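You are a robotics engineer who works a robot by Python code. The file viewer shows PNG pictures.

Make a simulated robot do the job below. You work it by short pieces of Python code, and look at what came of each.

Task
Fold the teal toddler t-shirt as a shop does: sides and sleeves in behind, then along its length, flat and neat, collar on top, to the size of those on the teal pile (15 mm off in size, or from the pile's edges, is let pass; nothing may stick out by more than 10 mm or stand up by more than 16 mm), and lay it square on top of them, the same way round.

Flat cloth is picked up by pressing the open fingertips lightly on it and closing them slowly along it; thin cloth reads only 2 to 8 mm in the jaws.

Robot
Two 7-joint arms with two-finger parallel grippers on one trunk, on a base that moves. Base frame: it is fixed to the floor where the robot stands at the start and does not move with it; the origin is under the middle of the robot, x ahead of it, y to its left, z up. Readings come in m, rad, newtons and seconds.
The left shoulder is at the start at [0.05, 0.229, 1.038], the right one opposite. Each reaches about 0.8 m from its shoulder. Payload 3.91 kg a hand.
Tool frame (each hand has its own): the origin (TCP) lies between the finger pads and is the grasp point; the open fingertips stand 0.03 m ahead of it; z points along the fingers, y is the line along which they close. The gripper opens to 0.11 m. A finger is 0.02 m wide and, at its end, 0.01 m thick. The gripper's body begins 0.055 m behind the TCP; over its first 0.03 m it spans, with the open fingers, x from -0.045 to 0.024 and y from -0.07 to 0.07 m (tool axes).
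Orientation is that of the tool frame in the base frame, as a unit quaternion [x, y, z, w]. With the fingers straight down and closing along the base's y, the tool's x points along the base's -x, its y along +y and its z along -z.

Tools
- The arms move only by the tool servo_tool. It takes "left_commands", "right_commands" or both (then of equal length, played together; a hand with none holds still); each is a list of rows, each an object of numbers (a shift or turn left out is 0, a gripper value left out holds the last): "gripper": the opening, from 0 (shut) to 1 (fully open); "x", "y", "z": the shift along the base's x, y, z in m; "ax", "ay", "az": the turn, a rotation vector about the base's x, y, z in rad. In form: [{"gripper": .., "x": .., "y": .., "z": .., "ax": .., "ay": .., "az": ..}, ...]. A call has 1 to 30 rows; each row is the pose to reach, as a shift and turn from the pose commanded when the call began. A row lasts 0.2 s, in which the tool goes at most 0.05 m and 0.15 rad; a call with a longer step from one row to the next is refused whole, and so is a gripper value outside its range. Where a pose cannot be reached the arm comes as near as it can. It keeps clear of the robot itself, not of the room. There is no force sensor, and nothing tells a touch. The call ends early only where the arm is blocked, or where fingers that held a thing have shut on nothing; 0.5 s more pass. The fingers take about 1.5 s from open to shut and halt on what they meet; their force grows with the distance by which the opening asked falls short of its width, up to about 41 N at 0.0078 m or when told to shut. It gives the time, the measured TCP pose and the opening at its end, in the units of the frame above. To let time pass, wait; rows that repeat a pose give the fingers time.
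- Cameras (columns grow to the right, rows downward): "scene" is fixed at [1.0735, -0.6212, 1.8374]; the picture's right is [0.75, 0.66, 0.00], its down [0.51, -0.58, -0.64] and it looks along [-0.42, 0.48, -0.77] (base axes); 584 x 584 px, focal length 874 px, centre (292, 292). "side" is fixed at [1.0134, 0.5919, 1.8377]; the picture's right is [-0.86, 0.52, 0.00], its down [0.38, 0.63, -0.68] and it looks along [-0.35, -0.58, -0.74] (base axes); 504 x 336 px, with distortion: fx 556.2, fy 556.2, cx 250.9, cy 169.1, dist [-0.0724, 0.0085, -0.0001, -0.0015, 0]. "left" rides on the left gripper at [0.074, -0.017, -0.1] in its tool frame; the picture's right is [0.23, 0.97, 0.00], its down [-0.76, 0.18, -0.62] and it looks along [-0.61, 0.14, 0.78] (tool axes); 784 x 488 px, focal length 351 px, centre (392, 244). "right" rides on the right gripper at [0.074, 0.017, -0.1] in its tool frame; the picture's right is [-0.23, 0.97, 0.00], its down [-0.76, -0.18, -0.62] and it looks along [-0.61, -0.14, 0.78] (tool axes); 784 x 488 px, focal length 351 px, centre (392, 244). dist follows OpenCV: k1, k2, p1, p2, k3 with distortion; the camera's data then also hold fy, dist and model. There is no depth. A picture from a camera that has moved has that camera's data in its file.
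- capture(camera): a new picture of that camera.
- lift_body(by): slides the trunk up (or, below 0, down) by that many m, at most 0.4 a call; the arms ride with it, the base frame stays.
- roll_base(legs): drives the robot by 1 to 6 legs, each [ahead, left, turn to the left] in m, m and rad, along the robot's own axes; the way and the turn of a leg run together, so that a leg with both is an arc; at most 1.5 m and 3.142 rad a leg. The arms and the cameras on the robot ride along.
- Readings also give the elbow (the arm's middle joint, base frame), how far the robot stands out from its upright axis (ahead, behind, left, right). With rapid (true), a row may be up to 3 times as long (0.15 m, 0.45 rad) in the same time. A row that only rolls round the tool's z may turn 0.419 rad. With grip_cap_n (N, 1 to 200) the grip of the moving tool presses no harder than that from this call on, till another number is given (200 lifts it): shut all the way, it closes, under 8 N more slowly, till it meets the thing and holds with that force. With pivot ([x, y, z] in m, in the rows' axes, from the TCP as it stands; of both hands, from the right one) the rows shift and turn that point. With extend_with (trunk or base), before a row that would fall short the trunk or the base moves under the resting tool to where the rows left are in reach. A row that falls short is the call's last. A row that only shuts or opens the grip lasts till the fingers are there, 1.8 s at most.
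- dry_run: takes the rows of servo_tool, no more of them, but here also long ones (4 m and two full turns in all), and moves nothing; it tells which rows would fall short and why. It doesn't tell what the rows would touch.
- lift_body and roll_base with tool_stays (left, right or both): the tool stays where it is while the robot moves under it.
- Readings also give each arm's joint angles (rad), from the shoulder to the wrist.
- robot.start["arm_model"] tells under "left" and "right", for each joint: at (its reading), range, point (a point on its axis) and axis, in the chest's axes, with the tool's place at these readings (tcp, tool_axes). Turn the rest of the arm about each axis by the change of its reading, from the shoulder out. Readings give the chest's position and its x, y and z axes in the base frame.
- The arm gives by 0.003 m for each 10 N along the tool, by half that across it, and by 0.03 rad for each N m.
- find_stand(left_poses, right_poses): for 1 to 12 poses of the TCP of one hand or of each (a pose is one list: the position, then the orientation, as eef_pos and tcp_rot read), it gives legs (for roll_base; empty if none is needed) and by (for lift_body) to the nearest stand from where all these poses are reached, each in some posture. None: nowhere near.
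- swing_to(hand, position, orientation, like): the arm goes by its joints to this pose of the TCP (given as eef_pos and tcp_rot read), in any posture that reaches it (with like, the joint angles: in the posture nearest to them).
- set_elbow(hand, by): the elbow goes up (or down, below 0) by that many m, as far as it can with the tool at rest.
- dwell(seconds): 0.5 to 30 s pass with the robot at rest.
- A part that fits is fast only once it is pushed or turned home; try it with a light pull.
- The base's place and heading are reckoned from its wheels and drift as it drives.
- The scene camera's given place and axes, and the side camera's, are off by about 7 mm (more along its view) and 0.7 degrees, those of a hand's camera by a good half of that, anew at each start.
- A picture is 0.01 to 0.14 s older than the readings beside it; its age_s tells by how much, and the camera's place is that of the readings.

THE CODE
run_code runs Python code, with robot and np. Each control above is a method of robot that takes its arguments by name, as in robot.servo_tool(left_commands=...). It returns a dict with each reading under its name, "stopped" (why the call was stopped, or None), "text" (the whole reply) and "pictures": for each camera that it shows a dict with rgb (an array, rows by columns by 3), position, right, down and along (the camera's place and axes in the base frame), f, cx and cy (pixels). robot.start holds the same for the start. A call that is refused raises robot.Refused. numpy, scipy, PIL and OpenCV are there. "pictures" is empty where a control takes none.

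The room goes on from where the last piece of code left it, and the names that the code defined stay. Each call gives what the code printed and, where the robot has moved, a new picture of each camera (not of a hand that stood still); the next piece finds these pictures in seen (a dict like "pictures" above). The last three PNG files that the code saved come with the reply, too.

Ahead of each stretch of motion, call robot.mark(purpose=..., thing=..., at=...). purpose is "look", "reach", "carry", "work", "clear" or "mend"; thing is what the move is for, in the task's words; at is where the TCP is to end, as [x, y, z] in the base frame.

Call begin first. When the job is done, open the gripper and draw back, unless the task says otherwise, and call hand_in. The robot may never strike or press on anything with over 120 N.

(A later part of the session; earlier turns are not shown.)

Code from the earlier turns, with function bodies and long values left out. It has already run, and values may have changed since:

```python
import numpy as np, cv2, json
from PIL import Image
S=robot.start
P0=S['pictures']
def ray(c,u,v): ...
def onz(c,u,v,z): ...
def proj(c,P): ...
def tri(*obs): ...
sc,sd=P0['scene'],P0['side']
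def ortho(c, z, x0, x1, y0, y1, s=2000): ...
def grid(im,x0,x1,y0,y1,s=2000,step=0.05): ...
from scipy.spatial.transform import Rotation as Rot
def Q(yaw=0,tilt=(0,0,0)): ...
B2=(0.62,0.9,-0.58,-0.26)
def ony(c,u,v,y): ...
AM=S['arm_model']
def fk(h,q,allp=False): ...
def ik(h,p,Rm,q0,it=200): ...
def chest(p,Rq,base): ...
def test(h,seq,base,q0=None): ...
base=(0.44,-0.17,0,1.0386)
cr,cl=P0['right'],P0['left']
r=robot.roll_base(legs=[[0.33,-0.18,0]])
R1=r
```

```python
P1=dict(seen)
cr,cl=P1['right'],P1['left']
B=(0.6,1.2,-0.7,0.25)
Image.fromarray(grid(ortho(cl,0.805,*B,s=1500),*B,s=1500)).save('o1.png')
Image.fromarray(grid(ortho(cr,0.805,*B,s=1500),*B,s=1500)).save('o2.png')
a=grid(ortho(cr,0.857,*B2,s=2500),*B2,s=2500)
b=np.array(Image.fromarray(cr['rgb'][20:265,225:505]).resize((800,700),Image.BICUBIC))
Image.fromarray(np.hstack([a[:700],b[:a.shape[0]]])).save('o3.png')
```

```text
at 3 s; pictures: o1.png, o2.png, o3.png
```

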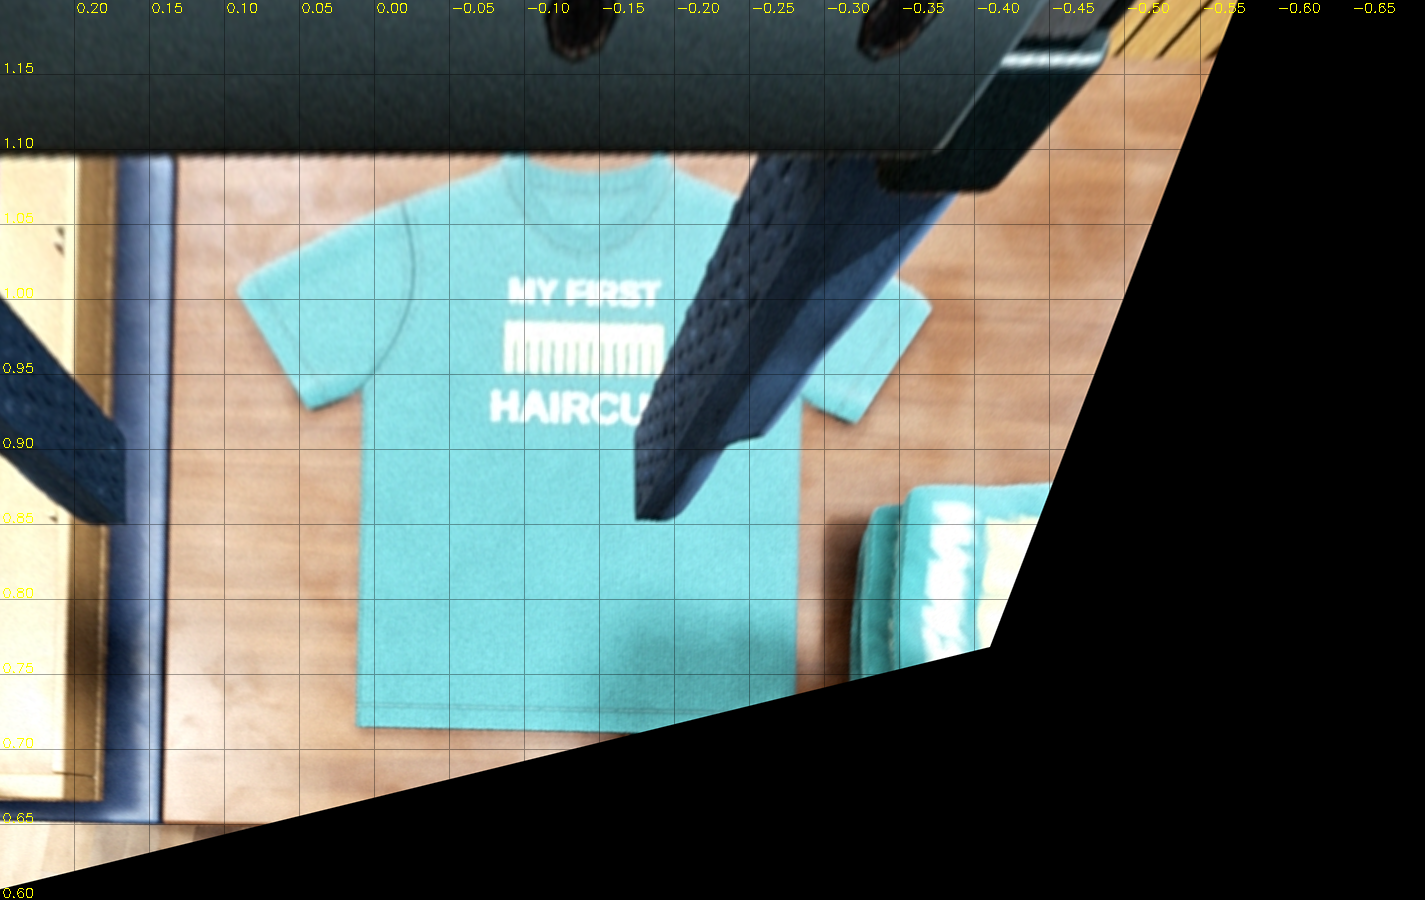

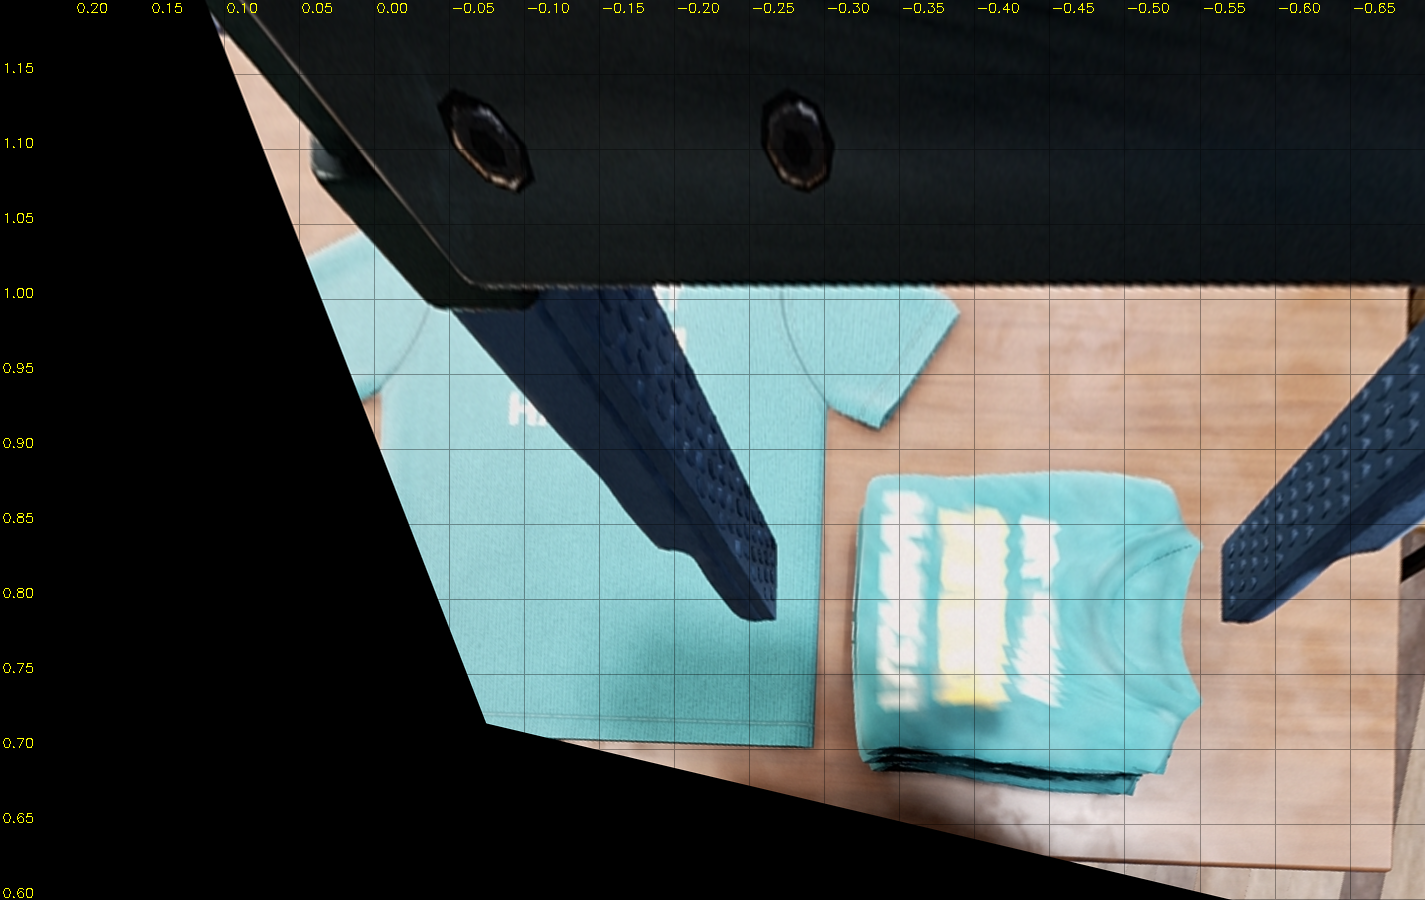

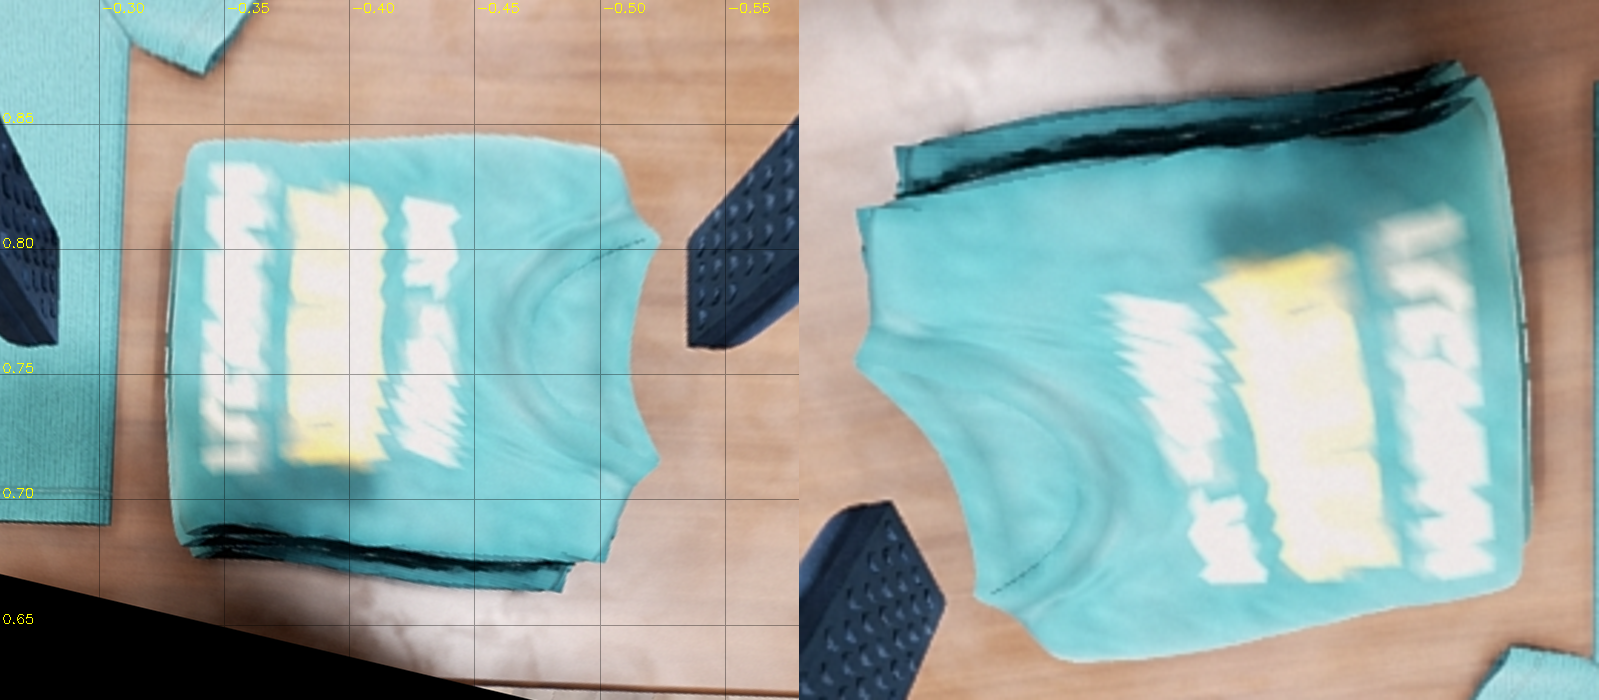

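```python
def pose(r,h): return np.array(r[h+'_eef_pos']),Rot.from_quat(r[h+'_tcp_rot'])
def tips(r,h):
    p,R=pose(r,h); w=r[h+'_width']/2
    return np.array([p+R.apply([sx*0.01,sy*(w+t),0.03]) for sy in(1,-1) for sx,t in((1,0),(-1,0),(-1,0.01),(1,0.01))])
def crop(c,uv,half=20,k=9,marks=None):
    u0,v0=int(uv[0]-half),int(uv[1]-half)
    im=np.array(Image.fromarray(c['rgb']).crop((u0,v0,u0+2*half,v0+2*half)).resize((2*half*k,2*half*k),Image.BICUBIC))
    if marks is not None:
        for m in marks: cv2.circle(im,(int((m[0]-u0)*k),int((m[1]-v0)*k)),3,(255,0,0),-1)
    cv2.putText(im,'%d,%d'%(u0,v0),(3,14),0,0.5,(255,255,0),1)
    return im
rows=[]
ims=[]
for cam,h in [('left','left'),('right','right')]:
    uv=proj(P1[cam],tips(R1,h)); print(cam,uv.round(1).tolist())
    for s in(0,4): ims.append(crop(P1[cam],uv[s:s+4].mean(0),36,5,uv[s:s+4]))
rows.append(np.hstack(ims))
for PP,rr in[(P0,S),(P1,R1)]:
  for cam in['scene','side']:
    ims=[]
    for h in['left','right']:
        uv=proj(PP[cam],tips(rr,h))
        for s in(0,4): ims.append(crop(PP[cam],uv[s:s+4].mean(0),20,9,uv[s:s+4]))
    rows.append(np.hstack(ims))
Image.fromarray(np.vstack(rows[:3])).save('o1.png');Image.fromarray(np.vstack(rows[3:])).save('o2.png')
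```

```text
left [[523.7, 198.3], [503.9, 234.8], [523.9, 238.7], [545.1, 202.9], [258.3, 141.5], [258.4, 186.7], [233.5, 181.8], [231.1, 135.7]]
right [[523.9, 141.2], [523.9, 185.8], [548.5, 181.0], [550.7, 135.5], [261.9, 197.2], [281.3, 233.3], [261.5, 237.2], [240.7, 201.7]]
at 3 s; pictures: o1.png, o2.png
```

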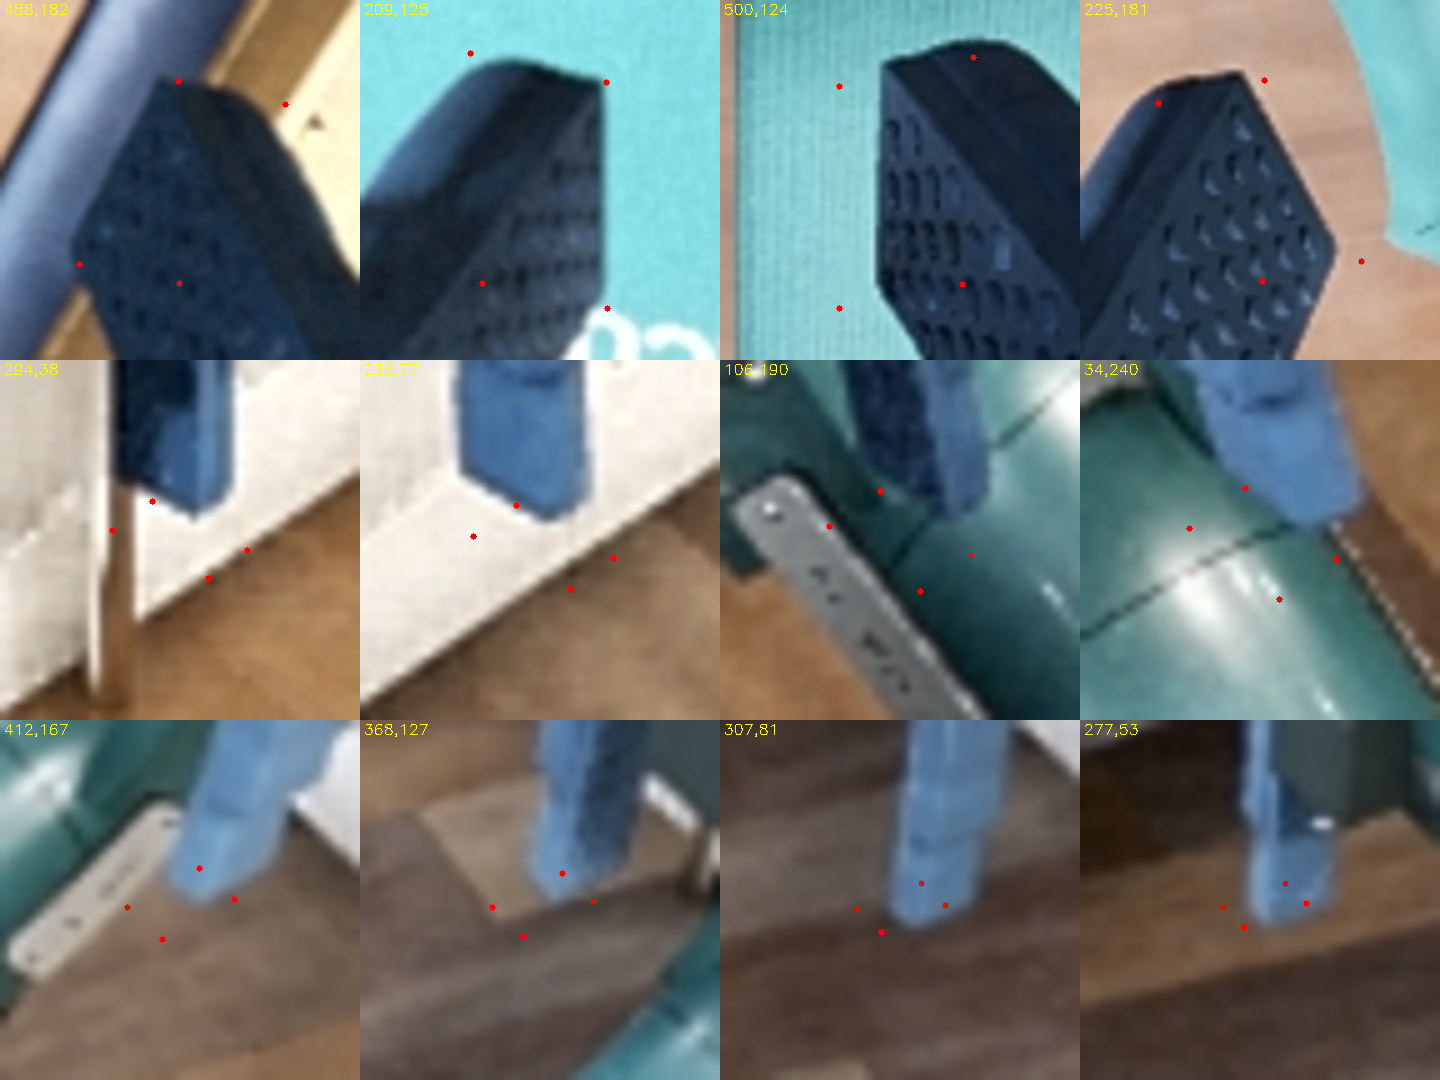

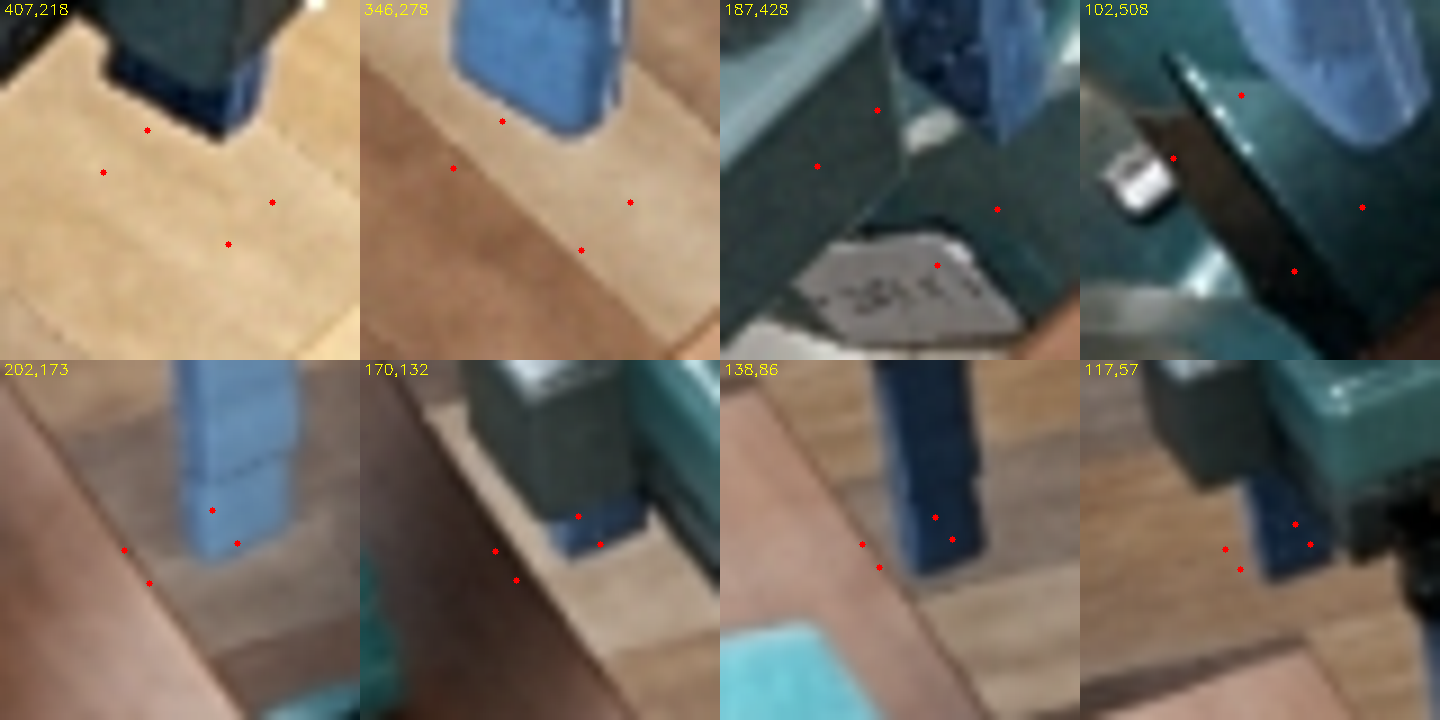

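```python
from scipy.optimize import least_squares
def o2uv(c,col,row,B,s,z): return proj(c,[B[1]-row/s,B[3]-col/s,z])[0]
Ba=(0.6,1.25,-0.7,0.25);Bb=(0.6,1.2,-0.7,0.25)
shots={0:dict(P=P0,r=S,st=0),1:dict(P=P1,r=R1,st=1)}
LM=[] # shot,cam,name,uv,sigma
def addo(sh,cam,B,d,s=1500,z=0.805,sig=0.8):
    for n,(a,b) in d.items(): LM.append((sh,cam,n,o2uv(shots[sh]['P'][cam],a,b,B,s,z),sig))
addo(0,'side',Ba,dict(hemL=(343,813),hemR=(792,823),pitL=(348,466),pitR=(797,473),slLlow=(293,491),slRlow=(856,502),slRtip=(934,382),colL=(503,221),colR=(655,225),cTL=(495,398),cTR=(657,402),cBL=(493,452),cBR=(656,456),tFL=(146,909),tFR=(1363,931)),sig=0.6)
addo(0,'scene',Ba,dict(hemL=(341,814),hemR=(791,823),pitL=(347,464),slLlow=(289,490),cTL=(493,397),cBL=(491,451),cBR=(654,453),tFL=(146,907)))
addo(1,'left',Bb,dict(hemL=(356,726),pitL=(362,389),pitR=(802,398),slLlow=(311,411),slLtip=(237,290),slRlow=(855,423),slRtip=(932,309),cTL=(504,321),cTR=(663,324),cBL=(503,373),tFL=(163,822)))
addo(1,'right',Bb,dict(hemR=(813,748),pitL=(381,393),pitR=(826,407),slRlow=(880,430),slRtip=(960,312),tFR=(1391,870)))
for n,uv in dict(hemR=(52,220),hemL=(267,257),tFL=(361,238)).items(): LM.append((0,'left',n,np.array(uv,float),2))
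LM.append((0,'right','tFR',np.array((133,327.)),2))
FT=[] # shot,cam,hand,sy,sx,outer,uv
def ft(sh,cam,h,sy,outer,xp,xm):
    if xp: FT.append((sh,cam,h,sy,1,outer,np.array(xp)))
    if xm: FT.append((sh,cam,h,sy,-1,outer,np.array(xm)))
ft(1,'left','left',1,0,(520,197.8),(501.8,231.4));ft(1,'left','left',-1,0,(257.6,141),(258,182.4))
ft(1,'right','right',1,0,(532.4,137),(531.4,180.6));ft(1,'right','right',-1,0,(257.4,195),(276.4,231))
ft(0,'scene','left',1,0,(306.8,51.3),(315.7,55.6));ft(0,'scene','left',-1,1,(244.1,89.8),(254.1,95));ft(0,'scene','right',1,0,(122.1,201.7),(130.7,207.8));ft(0,'scene','right',-1,1,(49.8,252.2),(59.6,258.9))
ft(0,'side','left',1,1,(441.4,183.7),(433.9,187.6));ft(0,'side','left',-1,0,(397.8,143.4),(390.8,147.2));ft(0,'side','right',1,1,(335,101.6),(328.3,104.3));ft(0,'side','right',-1,0,(304.8,73.6),(298.3,76))
ft(1,'scene','left',1,0,(418.3,226.3),(431.4,233.8));ft(1,'scene','left',-1,1,(356.2,285.6),(369.1,293.7));ft(1,'scene','right',1,0,(207,436),(218.1,444.7));ft(1,'scene','right',-1,1,None,(133.7,524.7))
ft(1,'side','left',1,1,(233.9,191.9),(225,196.1));ft(1,'side','left',-1,0,(201.9,150.7),(193.3,154.2));ft(1,'side','right',1,1,(167.8,107.3),(160.2,110.1));ft(1,'side','right',-1,0,(145,79.2),(138.1,81.9))
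def camfix(c,d):
    A=np.stack([c['right'],c['down'],c['along']],1); c2=dict(c)
    A2=A@Rot.from_rotvec(d[3:]).as_matrix(); c2['position']=c['position']+A@d[:3]
    c2['right'],c2['down'],c2['along']=A2.T; return c2
def cammove(c,R,t):
    c2=dict(c); c2['position']=R.apply(c['position'])+t
    for k in['right','down','along']: c2[k]=R.apply(c[k])
    return c2
def BA(ref,verbose=True):
    names=sorted({l[2] for l in LM}); blocks={};pri=[];x0=[]
    def add(k,v,s):
        blocks[k]=slice(len(x0),len(x0)+len(v)); x0.extend(v); pri.extend(s)
    for c in['scene','side']: add(c,[0]*6,[.006,.006,.01,.012,.012,.012])
    for c in['left','right']: add(c,[0]*6,[.003,.003,.004,.007,.007,.007])
    for st in{s['st'] for s in shots.values()}: add(('st',st),[0]*3,[1e-5]*3 if st==ref else [.01,.01,.01])
    for h in['left','right']: add(('h',h),[0]*6,[.003]*3+[.005]*3)
    for sh in shots:
        for h in['left','right']: add((sh,h),[0]*6,[.0012]*3+[.004]*3)
    add('z',[0.803],[1]);add('fg',[0.0095,0.03,0.007],[.001,.001,.002])
    for n in names:
        l=[l for l in LM if l[2]==n][0]; p=onz(shots[l[0]]['P'][l[1]],*l[3],0.805)
        add(n,list(p) if n[0]=='_' else list(p[:2]),[1]*(3 if n[0]=='_' else 2))
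    x0=np.array(x0,float);pri=np.array(pri)
    def handT(x,sh,h):
        s=shots[sh]; p,_=pose(s['r'],h); d=x[blocks[(sh,h)]]+x[blocks[('h',h)]]; o=x[blocks[('st',s['st'])]]
        R1_=Rot.from_rotvec(d[3:]); t1=p+d[:3]-R1_.apply(p); R2=Rot.from_rotvec([0,0,o[2]]); c0=np.array(s['r']['chest position'])
        return R2*R1_,R2.apply(t1-c0)+c0+[o[0],o[1],0]
    def getc(x,sh,cam):
        c=camfix(shots[sh]['P'][cam],x[blocks[cam]])
        return cammove(c,*handT(x,sh,cam)) if cam in('left','right') else c
    def lm(x,n): return x[blocks[n]] if n[0]=='_' else np.r_[x[blocks[n]],x[blocks['z']]-(0.002 if n[0]=='t' else 0)]
    def res(x):
        C={};out=[]
        def gc(sh,cam):
            if (sh,cam) not in C: C[sh,cam]=getc(x,sh,cam)
            return C[sh,cam]
        for sh,cam,n,uv,sig in LM: out.append((proj(gc(sh,cam),lm(x,n))[0]-uv)/sig)
        fg=x[blocks['fg']];H={}
        for sh,cam,h,sy,sx,outer,uv in FT:
            if (sh,h) not in H: H[sh,h]=pose(shots[sh]['r'],h)+handT(x,sh,h)
            p,R,Rc,tc=H[sh,h]; w=shots[sh]['r'][h+'_width']/2
            out.append((proj(gc(sh,cam),Rc.apply(p+R.apply([sx*fg[0],sy*(w+outer*fg[2]),fg[1]]))+tc)[0]-uv)/1.0)
        return np.r_[np.concatenate(out),(x-x0)/pri]
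    s=least_squares(res,x0,x_scale=np.minimum(pri,0.01),loss='soft_l1',f_scale=2,max_nfev=25);x=s.x
    cov=np.linalg.inv(s.jac.T@s.jac)
    if verbose:
        print('rms',np.sqrt((s.fun[:2*(len(LM)+len(FT))]**2).mean()),'z sd',np.sqrt(cov[blocks['z'],blocks['z']]))
        for k,b in blocks.items(): print(k,x[b])
    return {k:x[b] for k,b in blocks.items()}
CAL=BA(1)
```

```text
rms 0.6000983264387811 z sd [[0.0034]]
scene [-0.0026  0.0062 -0.0029 -0.0043 -0.0008  0.0002]
side [-0.0064  0.0012  0.0052  0.0013 -0.0017  0.0009]
left [ 0.0007  0.001  -0.0017 -0.0022  0.001  -0.0032]
right [-0.0018  0.0003  0.0066 -0.0018  0.009  -0.0014]
('st', 0) [ 0.0005 -0.004  -0.0051]
('st', 1) [-0.  0.  0.]
('h', 'left') [-0.0039 -0.0014  0.0014 -0.0022 -0.0008 -0.0033]
('h', 'right') [ 0.0019  0.0043 -0.0002  0.0015 -0.0021  0.0053]
(0, 'left') [-0.0003 -0.0005 -0.0002  0.0004 -0.0022 -0.0035]
(0, 'right') [ 0.0003  0.0004  0.      0.0004 -0.0008  0.0015]
(1, 'left') [-0.0002  0.0003  0.0005 -0.0018  0.0016  0.0012]
(1, 'right') [-0.0001  0.0001 -0.0001  0.0006 -0.0006  0.0016]
z [0.7999]
fg [0.0092 0.0298 0.0106]
cBL [ 0.954  -0.0875]
cBR [ 0.952  -0.1961]
cTL [ 0.9899 -0.0885]
cTR [ 0.9879 -0.1969]
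colL [ 1.1082 -0.0942]
colR [ 1.1056 -0.1959]
hemL [0.7129 0.0122]
hemR [ 0.707  -0.2874]
pitL [0.9445 0.0088]
pitR [ 0.9384 -0.2921]
slLlow [0.928  0.0455]
slLtip [1.0104 0.0938]
slRlow [ 0.9213 -0.3289]
slRtip [ 1.0006 -0.3817]
tFL [0.648  0.1441]
tFR [ 0.6314 -0.6733]
at 3 s; pictures: none, as the robot has not moved
```

```python
for p in [(232,250),(222,200),(205,120)]: print('chest',ony(sc,p[0]/2,p[1]/2,0.0))
print('pelvis',ony(sd,1362/3,490/3,0.0),ony(sd,1385/3,540/3,0.0))
O=(CAL['hemL']+CAL['hemR'])/2; eu=(CAL['colL']+CAL['colR'])/2-O; print(np.linalg.norm(eu)); eu/=np.linalg.norm(eu); ev=np.array([-eu[1],eu[0]])
UV={n:np.array([(CAL[n]-O)@eu,(CAL[n]-O)@ev]) for n in CAL if isinstance(n,str) and len(CAL[n])==2}
print(UV)
gS=O+0.360*eu-0.084*ev; gH=O+0.016*eu-0.084*ev; print(gS,gH)
def Tp(tip,R): return np.array(tip)-R.apply([0,0,0.03])
def PQ(tip,R): return list(Tp(tip,R))+list(R.as_quat())
h=np.pi/2
Ls=[([*gS,0.80],Q(0)),([1.11,0.08,1.14],Q(h,(0,-0.8,0))),([0.81,0.08,0.805],Q(h,(0,-0.45,0))),([1.09,0.01,0.80],Q(h))]
Rs=[([*gH,0.80],Q(-2*h)),([1.11,-0.265,1.14],Q(-h,(0,-0.8,0))),([0.81,-0.265,0.805],Q(-h,(0,-0.45,0))),([1.01,-0.265,0.80],Q(-h))]
print(robot.find_stand(left_poses=[PQ(*a) for a in Ls],right_poses=[PQ(*a) for a in Rs])['text'])
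for base in[(0.47,-0.22,0,1.0386),(0.47,-0.22,0,1.09)]:
    test('left',[(Tp(*a),a[1]) for a in Ls],base)
    test('right',[(Tp([0.72,-0.3,0.95],Q(-1.5)),Q(-1.5))]+[(Tp(*a),a[1]) for a in Rs],base)
```

```text
chest [0.1692 0.     0.9609]
chest [0.169  0.     1.0087]
chest [0.1675 0.     1.0794]
pelvis [0.0093 0.     0.7462] [-0.0638  0.      0.6349]
0.3970509309911283
{'cBL': array([0.2431, 0.0547]), 'cBR': array([ 0.2432, -0.054 ]), 'cTL': array([0.279 , 0.0543]), 'cTR': array([ 0.2791, -0.0541]), 'colL': array([0.3974, 0.0509]), 'colR': array([ 0.3967, -0.0509]), 'hemL': array([0.0002, 0.1499]), 'hemR': array([-0.0002, -0.1499]), 'pitL': array([0.2317, 0.1508]), 'pitR': array([ 0.2313, -0.1502]), 'slLlow': array([0.2146, 0.1872]), 'slLtip': array([0.2961, 0.237 ]), 'slRlow': array([ 0.215 , -0.1873]), 'slRtip': array([ 0.2953, -0.2386]), 'tFL': array([-0.0672,  0.2805]), 'tFR': array([-0.0684, -0.5371])}
[ 1.0683 -0.2284] [ 0.7243 -0.2219]
legs: [[0.15, -0.15, 0.0]]
by: 0.0
left [ 1.068 -0.228  0.83 ] err 0.000 [ 1.69 -0.18 -2.1   0.55 -1.04  1.39 -2.49] elbow [ 0.82 -0.06  1.06]
left [1.088 0.08  1.161] err 0.000 [ 2.53  0.66 -2.32  1.32 -1.24  0.99 -1.06] elbow [0.68 0.19 1.24]
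left [0.797 0.08  0.832] err 0.044 [ 2.37  1.61 -2.54  2.48 -2.12  1.27 -0.51] elbow [0.53 0.32 1.03]
left [1.09 0.01 0.83] err 0.000 [ 1.78  0.36 -2.18  0.87 -1.06  1.31 -1.19] elbow [0.81 0.1  1.09]
right [ 0.72 -0.3   0.98] err 0.000 [ 2.58  0.49 -1.97  2.31 -0.78  1.17 -0.17] elbow [ 0.68 -0.58  1.27]
right [ 0.724 -0.222  0.83 ] err 0.000 [ 2.61 -0.26 -2.33  2.22 -0.55  0.42  1.33] elbow [ 0.68 -0.35  1.29]
right [ 1.088 -0.265  1.161] err 0.000 [ 2.46  0.09 -2.23  1.15 -1.17  1.03 -0.66] elbow [ 0.72 -0.46  1.27]
right [ 0.797 -0.265  0.832] err 0.000 [ 2.51 -0.15 -2.38  2.36 -1.84  0.62  0.86] elbow [ 0.71 -0.39  1.28]
right [ 1.01  -0.265  0.83 ] err 0.000 [ 1.95  0.07 -2.32  1.22 -0.9   1.11 -0.74] elbow [ 0.81 -0.46  1.14]
left [ 1.068 -0.228  0.83 ] err 0.000 [ 1.58 -0.2  -2.12  0.49 -1.07  1.33 -2.51] elbow [ 0.82 -0.07  1.08]
left [1.088 0.08  1.161] err 0.000 [ 2.51  0.7  -2.39  1.45 -1.32  0.87 -0.96] elbow [0.68 0.2  1.28]
left [0.797 0.08  0.832] err 0.020 [ 2.1   1.52 -2.54  2.48 -2.35  1.1  -0.38] elbow [0.55 0.32 1.09]
left [1.09 0.01 0.83] err 0.000 [ 1.67  0.35 -2.15  0.83 -1.12  1.25 -1.19] elbow [0.82 0.1  1.11]
right [ 0.72 -0.3   0.98] err 0.000 [ 2.47  0.45 -2.03  2.39 -0.96  1.05 -0.06] elbow [ 0.71 -0.57  1.31]
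right [ 0.724 -0.222  0.83 ] err 0.000 [ 2.45 -0.36 -2.4   2.2  -0.85  0.32  1.61] elbow [ 0.71 -0.33  1.3 ]
right [ 1.088 -0.265  1.161] err 0.000 [ 2.41  0.13 -2.24  1.29 -1.31  0.96 -0.51] elbow [ 0.74 -0.47  1.31]
right [ 0.797 -0.265  0.832] err 0.000 [ 2.23 -0.11 -2.4   2.32 -2.07  0.82  0.97] elbow [ 0.77 -0.4   1.27]
right [ 1.01  -0.265  0.83 ] err 0.000 [ 1.84  0.06 -2.33  1.19 -0.97  1.05 -0.72] elbow [ 0.82 -0.45  1.16]
at 3 s; pictures: scene, side
```

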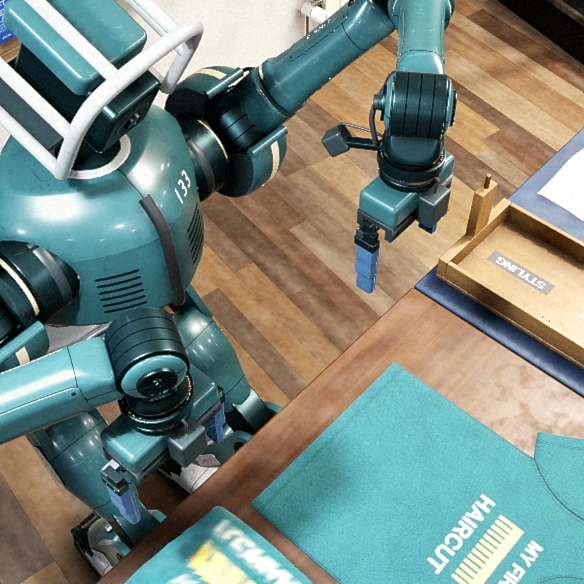

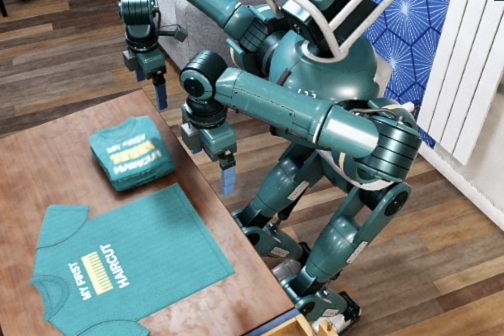

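```python
from scipy.spatial.transform import Slerp
from scipy.interpolate import PchipInterpolator
CMD={}
def sync(r,hands=('left','right')):
    for h in hands: CMD[h]=pose(r,h)
sync(R1)
# a waypoint: [tip x,y,z, yaw, tilt about x, tilt about y, opening in m]
def W2(w):
    R=Q(w[3],(w[4],w[5],0)); return Tp(w[:3],R),R
def row(h,w,off=(0,0,0)):
    p,R=W2(w); d=p+off-CMD[h][0]; a=(R*CMD[h][1].inv()).as_rotvec()
    return dict(gripper=float(np.clip(w[6]/0.11,0,1)),x=float(d[0]),y=float(d[1]),z=float(d[2]),ax=float(a[0]),ay=float(a[1]),az=float(a[2]))
def spline(ws,ns):
    t=np.r_[0,np.cumsum(ns)]; return PchipInterpolator(t,np.array(ws,float))(np.arange(1,t[-1]+1))
def steps(ws):
    P=[W2(w) for w in ws]
    return max(np.linalg.norm(a[0]-b[0]) for a,b in zip(P,P[1:])),max((a[1]*b[1].inv()).magnitude() for a,b in zip(P,P[1:]))
def dry(L=None,R=None,off=(0,0,0)):
    kw={}
    if L is not None: kw['left_commands']=[row('left',w,off) for w in L]
    if R is not None: kw['right_commands']=[row('right',w,off) for w in R]
    try: print(robot.dry_run(**kw)['text'])
    except robot.Refused as e: print('refused',e)
CUR={}
def tipof(r,h):
    p,R=pose(r,h); return p+R.apply([0,0,0.03])
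def go(L=None,R=None,**extra):
    global LAST
    n=len(L if L is not None else R)
    for i in range(0,n,30):
        kw=dict(extra)
        if L is not None: kw['left_commands']=[row('left',w) for w in L[i:i+30]]
        if R is not None: kw['right_commands']=[row('right',w) for w in R[i:i+30]]
        r=robot.servo_tool(**kw); LAST=r
        for h,X in(('left',L),('right',R)):
            if X is not None:
                CUR[h]=np.array(X[i:i+30][-1],float); CMD[h]=W2(CUR[h])
                print(h,'tip',tipof(r,h),'err mm',((pose(r,h)[0]-CMD[h][0])*1000).round(1),'rot',(pose(r,h)[1]*CMD[h][1].inv()).as_rotvec().round(3),'w',r[h+'_width'],'q',r[h+'_joint angles'],'elbow',r[h+'_elbow'])
        print('t',r['time'],'chest',r['chest position'])
        if r['stopped']: print('STOPPED',r['text']); break
    return r
PI=np.pi;HP=PI/2
for bx,by in[(0.47,-0.28),(0.47,-0.24)]:
    off=np.array([0.3332-bx,-0.1855-by,0])
    L=[[0.95,-0.16,1.0,0,0,0,.04],[*gS,0.86,0,0,0,.04],[*gS,0.80,0,0,0,.04],[1.03,-0.15,0.98,0.4,0,-0.2,0],[1.06,0.0,1.13,1.0,0,-0.5,0],[1.11,0.08,1.14,HP,0,-0.8,0],[0.95,0.08,0.96,HP,0,-0.6,0],[0.81,0.08,0.805,HP,0,-0.45,0],[1.09,0.01,0.80,HP,0,0,0]]
    R=[[0.78,-0.38,0.96,-1.5,0,0,.04],[*gH,0.86,-PI+.01,0,0,.04],[*gH,0.80,-PI+.01,0,0,.04],[0.80,-0.28,0.98,-PI+0.4,0,-0.2,0],[0.88,-0.29,1.13,-PI+1.0,0,-0.5,0],[1.11,-0.265,1.14,-HP,0,-0.8,0],[0.95,-0.265,0.96,-HP,0,-0.6,0],[0.81,-0.265,0.805,-HP,0,-0.45,0],[1.01,-0.265,0.80,-HP,0,0,0]]
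    dry(L,R,off)
```

```text
every row is in reach
left hand would fall short: row 8 (row 8: joint 4 at its end (1 is at the shoulder); short by 0.02 m and 0.017 rad; another posture of the arm reaches the last pose; with extend_with the robot looks for a place from which the rows are in reach)
at 3 s; pictures: scene, side
```

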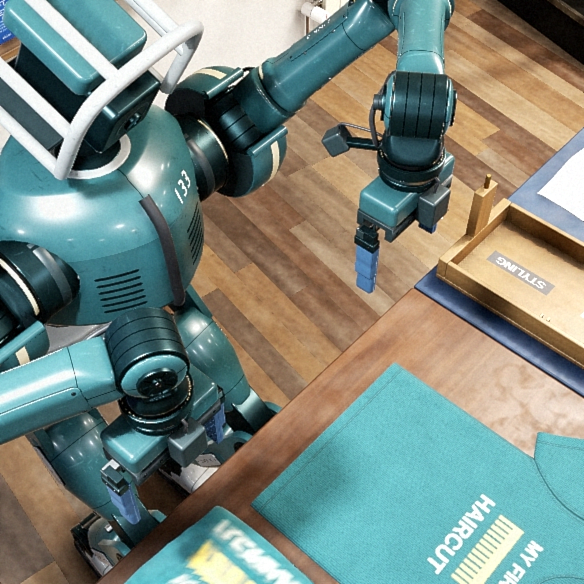

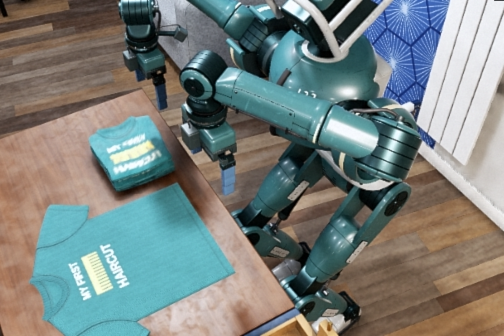

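```python
robot.mark(purpose="reach",thing="teal toddler t-shirt",at=[1.068,-0.228,0.83])
r=robot.roll_base(legs=[[0.137,-0.096,0]])
print(r['text']); R2=r; sync(r)
```

```text
time: 4.4
left_eef_pos: [0.8677, -0.1353, 1.1102]
left_tcp_rot: [-0.004, 1.0, 0.002, 0.0]
left_width: 0.11
left_joint angles: [2.494, 0.572, -1.948, 1.658, -0.813, 1.695, -2.152]
left_elbow: [0.6911, 0.102, 1.25]
right_eef_pos: [0.838, -0.4835, 1.0441]
right_tcp_rot: [0.003, 1.0, -0.002, -0.003]
right_width: 0.11
right_joint angles: [2.335, 0.874, -1.829, 1.963, -0.997, 1.712, -2.07]
right_elbow: [0.681, -0.7341, 1.183]
trunk travel left (down, up): [-0.258, 0.245]
robot x, y, heading: [0.4741, -0.2804, 0.001]
stands out: [0.44, 0.3, 0.45, 0.52]
chest position: [0.4725, -0.2797, 1.0386]
chest axes: [[1.0, 0.0025, 0.0], [-0.0025, 1.0, 0.0001], [0.0, -0.0001, 1.0]]
at 4 s; pictures: scene, right, left, side
```

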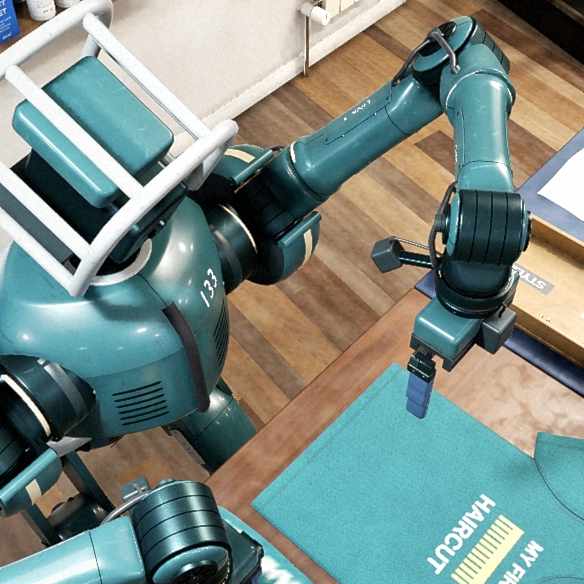

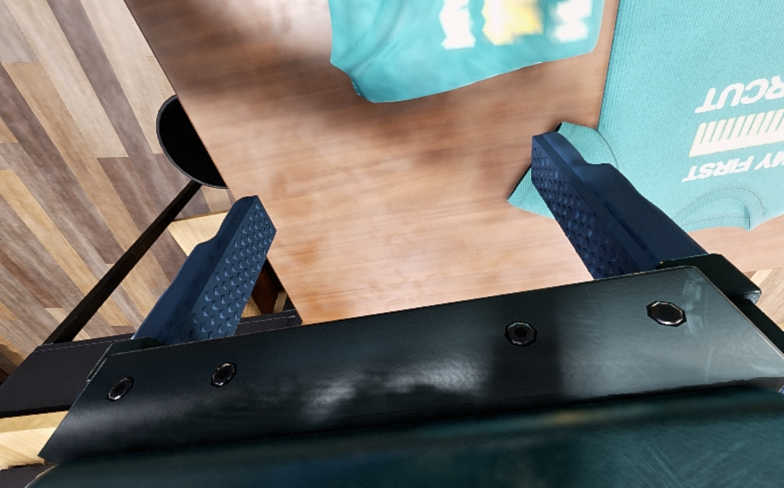

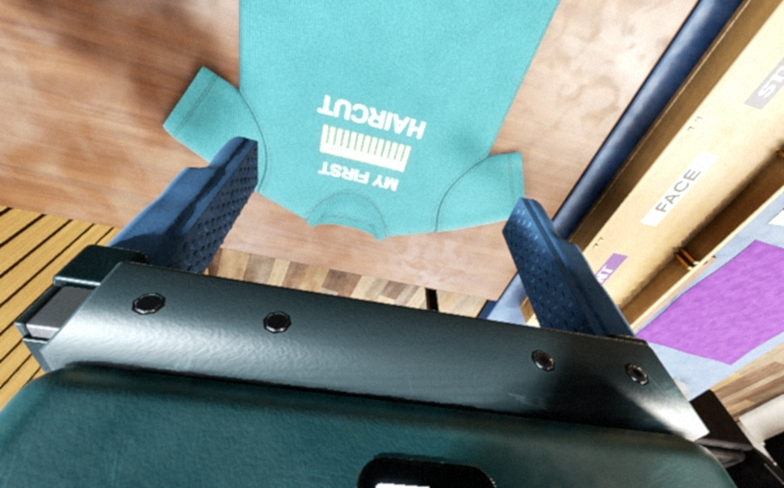

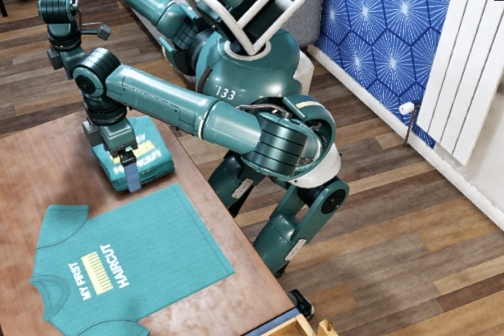

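```python
P2=dict(seen); shots[2]=dict(P=P2,r=R2,st=2)
Bc=(0.78,1.22,-0.56,0.16)
Image.fromarray(grid(ortho(P2['left'],0.80,*Bc),*Bc)).save('o1.png')
Image.fromarray(grid(ortho(P2['right'],0.80,*Bc),*Bc)).save('o2.png')
ims=[]
for cam,h,s in[('scene','left',4),('side','left',0)]:
    uv=proj(P2[cam],tips(R2,h)); ims.append(crop(P2[cam],uv[s:s+4].mean(0),20,9,uv[s:s+4]))
Image.fromarray(np.hstack(ims)).save('o3.png')
```

```text
at 4 s; pictures: o1.png, o2.png, o3.png
```

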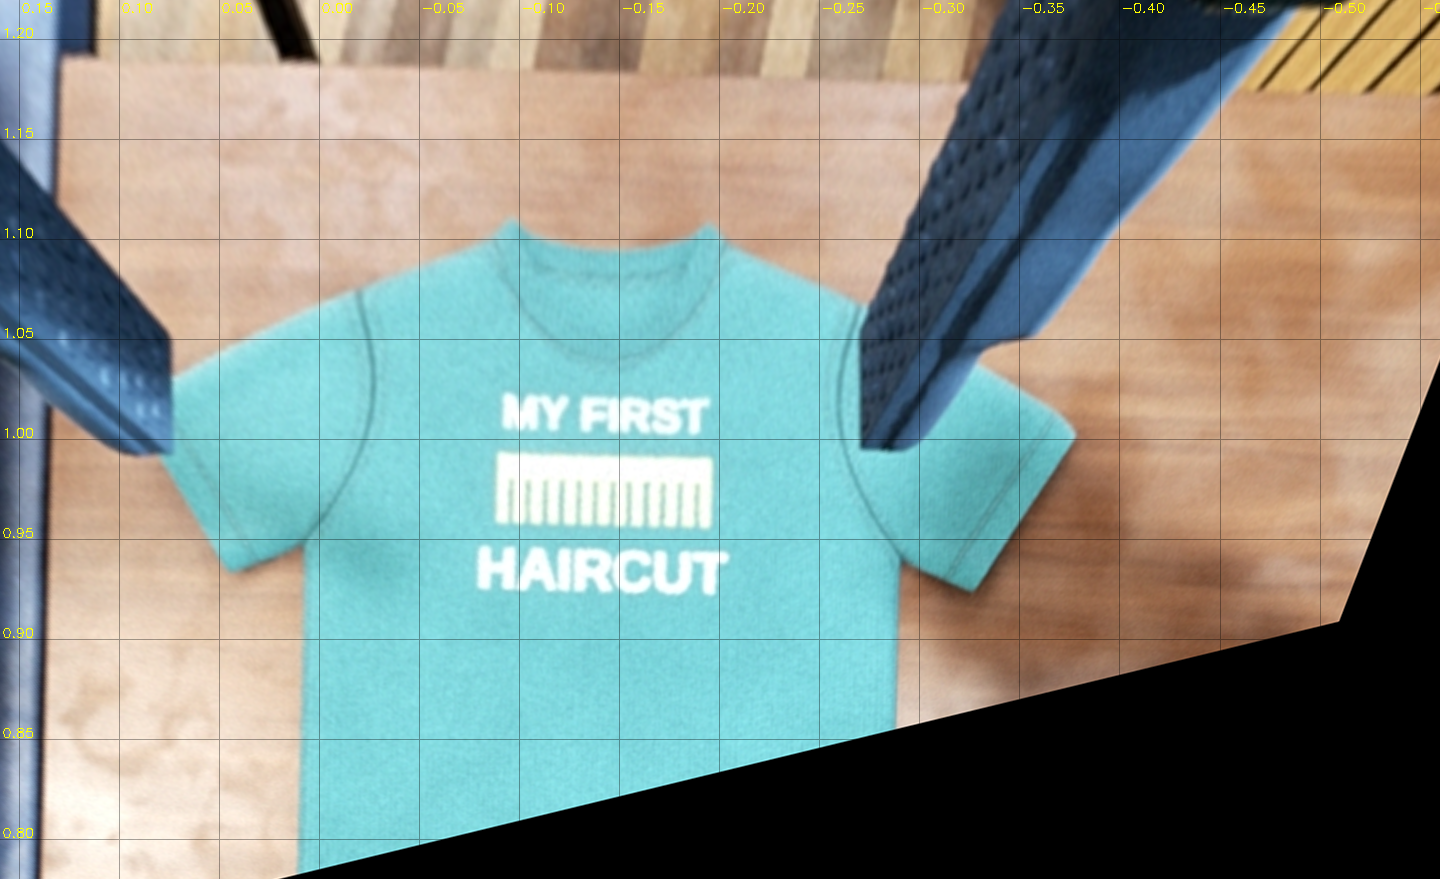

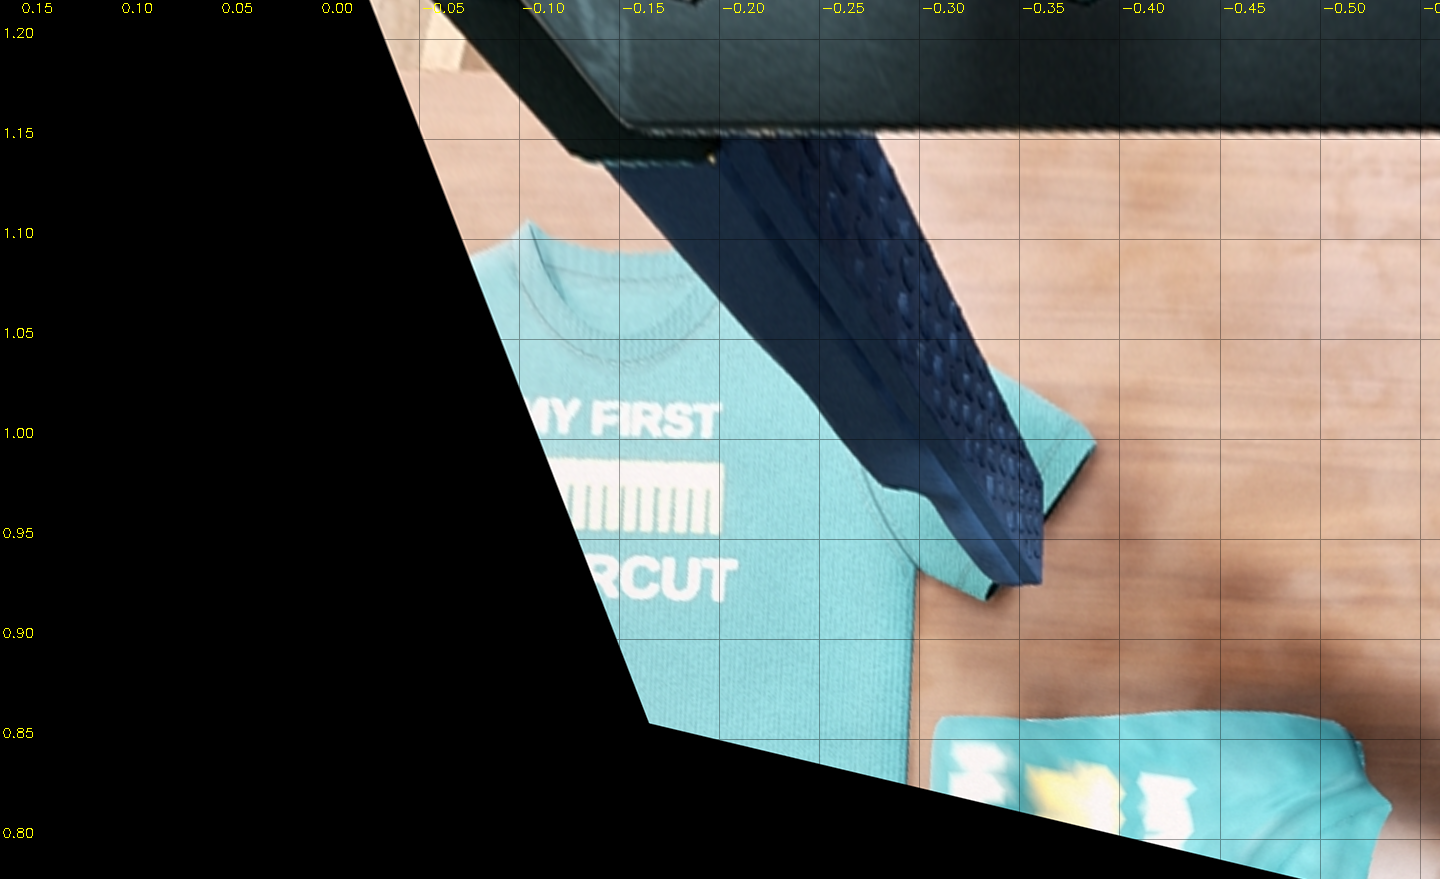

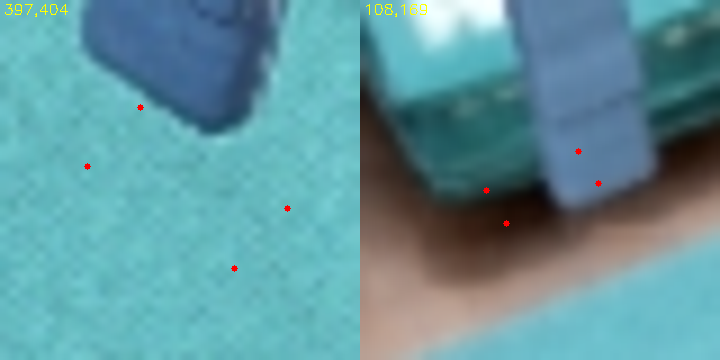

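```python
addo(2,'left',Bc,dict(pitL=(304,545),pitR=(901,557),slLlow=(230,574),slRlow=(974,593),slRtip=(1078,434),cTL=(498,453),cTR=(712,458),cBL=(496,523),cBR=(711,528),colL=(512,217),colR=(710,223)),s=2000,z=0.80)
addo(2,'right',Bc,dict(pitR=(917,565),slRlow=(988,601),slRtip=(1096,440),cTR=(724,464),cBR=(722,535),colL=(528,219)),s=2000,z=0.80)
ft(2,'scene','left',-1,1,(397+82/9,404+52/9),(397+212/9,404+138/9));ft(2,'side','left',1,1,(108+295/9,169+177/9),(108+205/9,169+214/9))
CAL=BA(2)
O=(CAL['hemL']+CAL['hemR'])/2; eu=(CAL['colL']+CAL['colR'])/2-O; eu/=np.linalg.norm(eu); ev=np.array([-eu[1],eu[0]])
gS=O+0.360*eu-0.084*ev; gH=O+0.016*eu-0.084*ev; print(O,eu,gS,gH)
def fixed(c,cam): return camfix(c,CAL[cam])
```

```text
rms 0.5738507910033643 z sd [[0.0033]]
scene [-0.0027  0.0068 -0.0057 -0.0046 -0.0004  0.0001]
side [-0.0072  0.0004  0.0028  0.0004 -0.0018  0.0014]
left [ 0.0007  0.0011 -0.0016 -0.0014  0.001  -0.0033]
right [-0.0019  0.0003  0.0066 -0.0015  0.0094 -0.0014]
('st', 0) [ 0.001  -0.0045 -0.0046]
('st', 1) [ 0.0009 -0.0011  0.0015]
('st', 2) [-0.  0.  0.]
('h', 'left') [-0.0036 -0.001   0.0013 -0.0024 -0.0005 -0.0033]
('h', 'right') [ 0.0014  0.0041 -0.0005  0.0016 -0.002   0.0053]
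(0, 'left') [-0.0004 -0.0005 -0.0001  0.0002 -0.0025 -0.0037]
(0, 'right') [ 0.0005  0.0004  0.      0.     -0.001   0.0014]
(1, 'left') [-0.0001  0.      0.0007 -0.0015  0.0009 -0.0003]
(1, 'right') [ 0.0001 -0.     -0.      0.0004 -0.0012  0.0003]
(2, 'left') [ 0.      0.0003 -0.0003 -0.0003  0.0012  0.0018]
(2, 'right') [-0.0003  0.0002 -0.0001  0.0006  0.0009  0.0013]
z [0.7993]
fg [0.0092 0.0298 0.0108]
cBL [ 0.9559 -0.088 ]
cBR [ 0.9539 -0.1966]
cTL [ 0.9917 -0.0891]
cTR [ 0.9894 -0.1971]
colL [ 1.1109 -0.0961]
colR [ 1.1079 -0.1963]
hemL [0.7141 0.012 ]
hemR [ 0.708  -0.2883]
pitL [0.9458 0.0086]
pitR [ 0.94   -0.2932]
slLlow [0.9298 0.0454]
slLtip [1.012  0.0937]
slRlow [ 0.9223 -0.3297]
slRtip [ 1.0024 -0.3824]
tFL [0.649  0.1442]
tFR [ 0.6325 -0.6745]
[ 0.711  -0.1381] [ 0.9998 -0.0201] [ 1.0693 -0.2294] [ 0.7254 -0.2224]
at 4 s; pictures: none, as the robot has not moved
```

```python
OFF={'left':CAL[('h','left')][:3].copy(),'right':CAL[('h','right')][:3].copy()}
aS=gS-OFF['left'][:2]; aH=gH-OFF['right'][:2]
l0=[*tipof(R2,'left'),0,0,0,0.11]; r0=[*tipof(R2,'right'),0,0,0,0.11]
L=spline([l0,[1.02,-0.195,0.95,-0.01,0,0,0.06],[*aS,0.825,-0.02,0,0,0.036]],[14,14])
R=spline([r0,[0.775,-0.33,0.95,-HP,0,0,0.06],[*aH,0.825,-PI-0.02,0,0,0.036]],[14,14])
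R[:,3]=np.interp(np.arange(1,29),[0,1,2,26,27,28],[0,-0.05,-0.15,-PI+0.1,-PI+0.02,-PI-0.02])
print(steps([l0,*L]),steps([r0,*R]))
dry(L,R)
```

```text
(np.float64(0.017905286999042595), 0.0007142857142857193) (np.float64(0.013814728472850398), 0.12048302723290824)
right hand would fall short: row 28 (row 28: joint 7 at its end (1 is at the shoulder); short by 0.004 m and 1.257 rad; another posture of the arm reaches the last pose; with extend_with the robot looks for a place from which the rows are in reach)
at 4 s; pictures: scene, side
```

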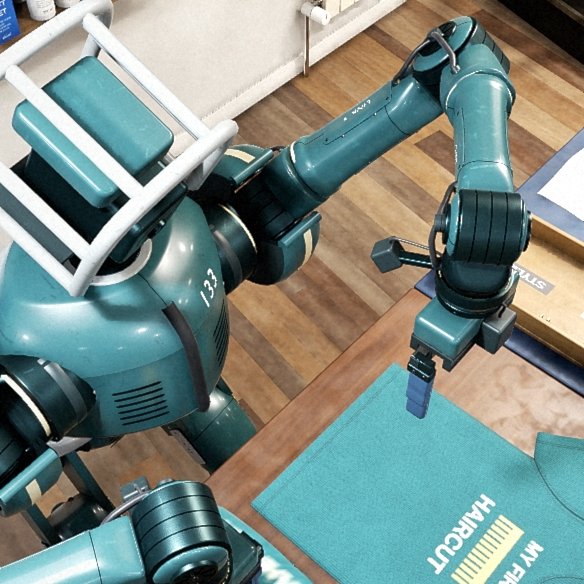

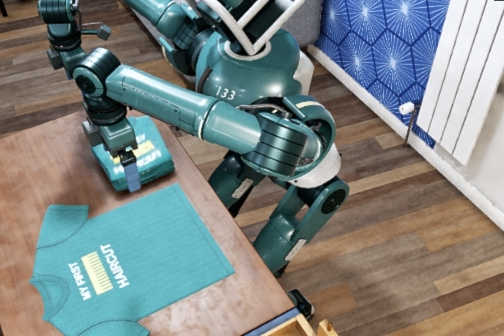

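```python
R[:,3]=np.interp(np.arange(1,29),[0,1,2,26,27,28],[0,-0.05,-0.15,-PI+0.14,-PI+0.05,-PI+0.015])
t=robot.dry_run(left_commands=[row('left',w) for w in L],right_commands=[row('right',w) for w in R])['text'];print(t)
if 'every row' in t:
    robot.mark(purpose="reach",thing="teal toddler t-shirt",at=[float(aS[0]),float(aS[1]),0.83])
    R3=go(L,R)
```

```text
every row is in reach
left tip [ 1.0728 -0.2291  0.8245] err mm [-0.1 -0.8 -0.5] rot [ 0.004 -0.     0.002] w 0.036 q [1.777, 0.017, -2.086, 0.784, -1.056, 1.379, -2.501] elbow [0.8281, -0.0621, 1.0919]
right tip [ 0.7246 -0.2266  0.8244] err mm [ 0.8  0.  -0.6] rot [-0.002  0.002 -0.001] w 0.0366 q [2.519, -0.236, -2.15, 2.066, -0.684, 0.653, 1.52] elbow [0.7058, -0.4201, 1.2743]
t 10.4 chest [0.4729, -0.2799, 1.0387]
at 10 s; pictures: scene, right, left, side
```

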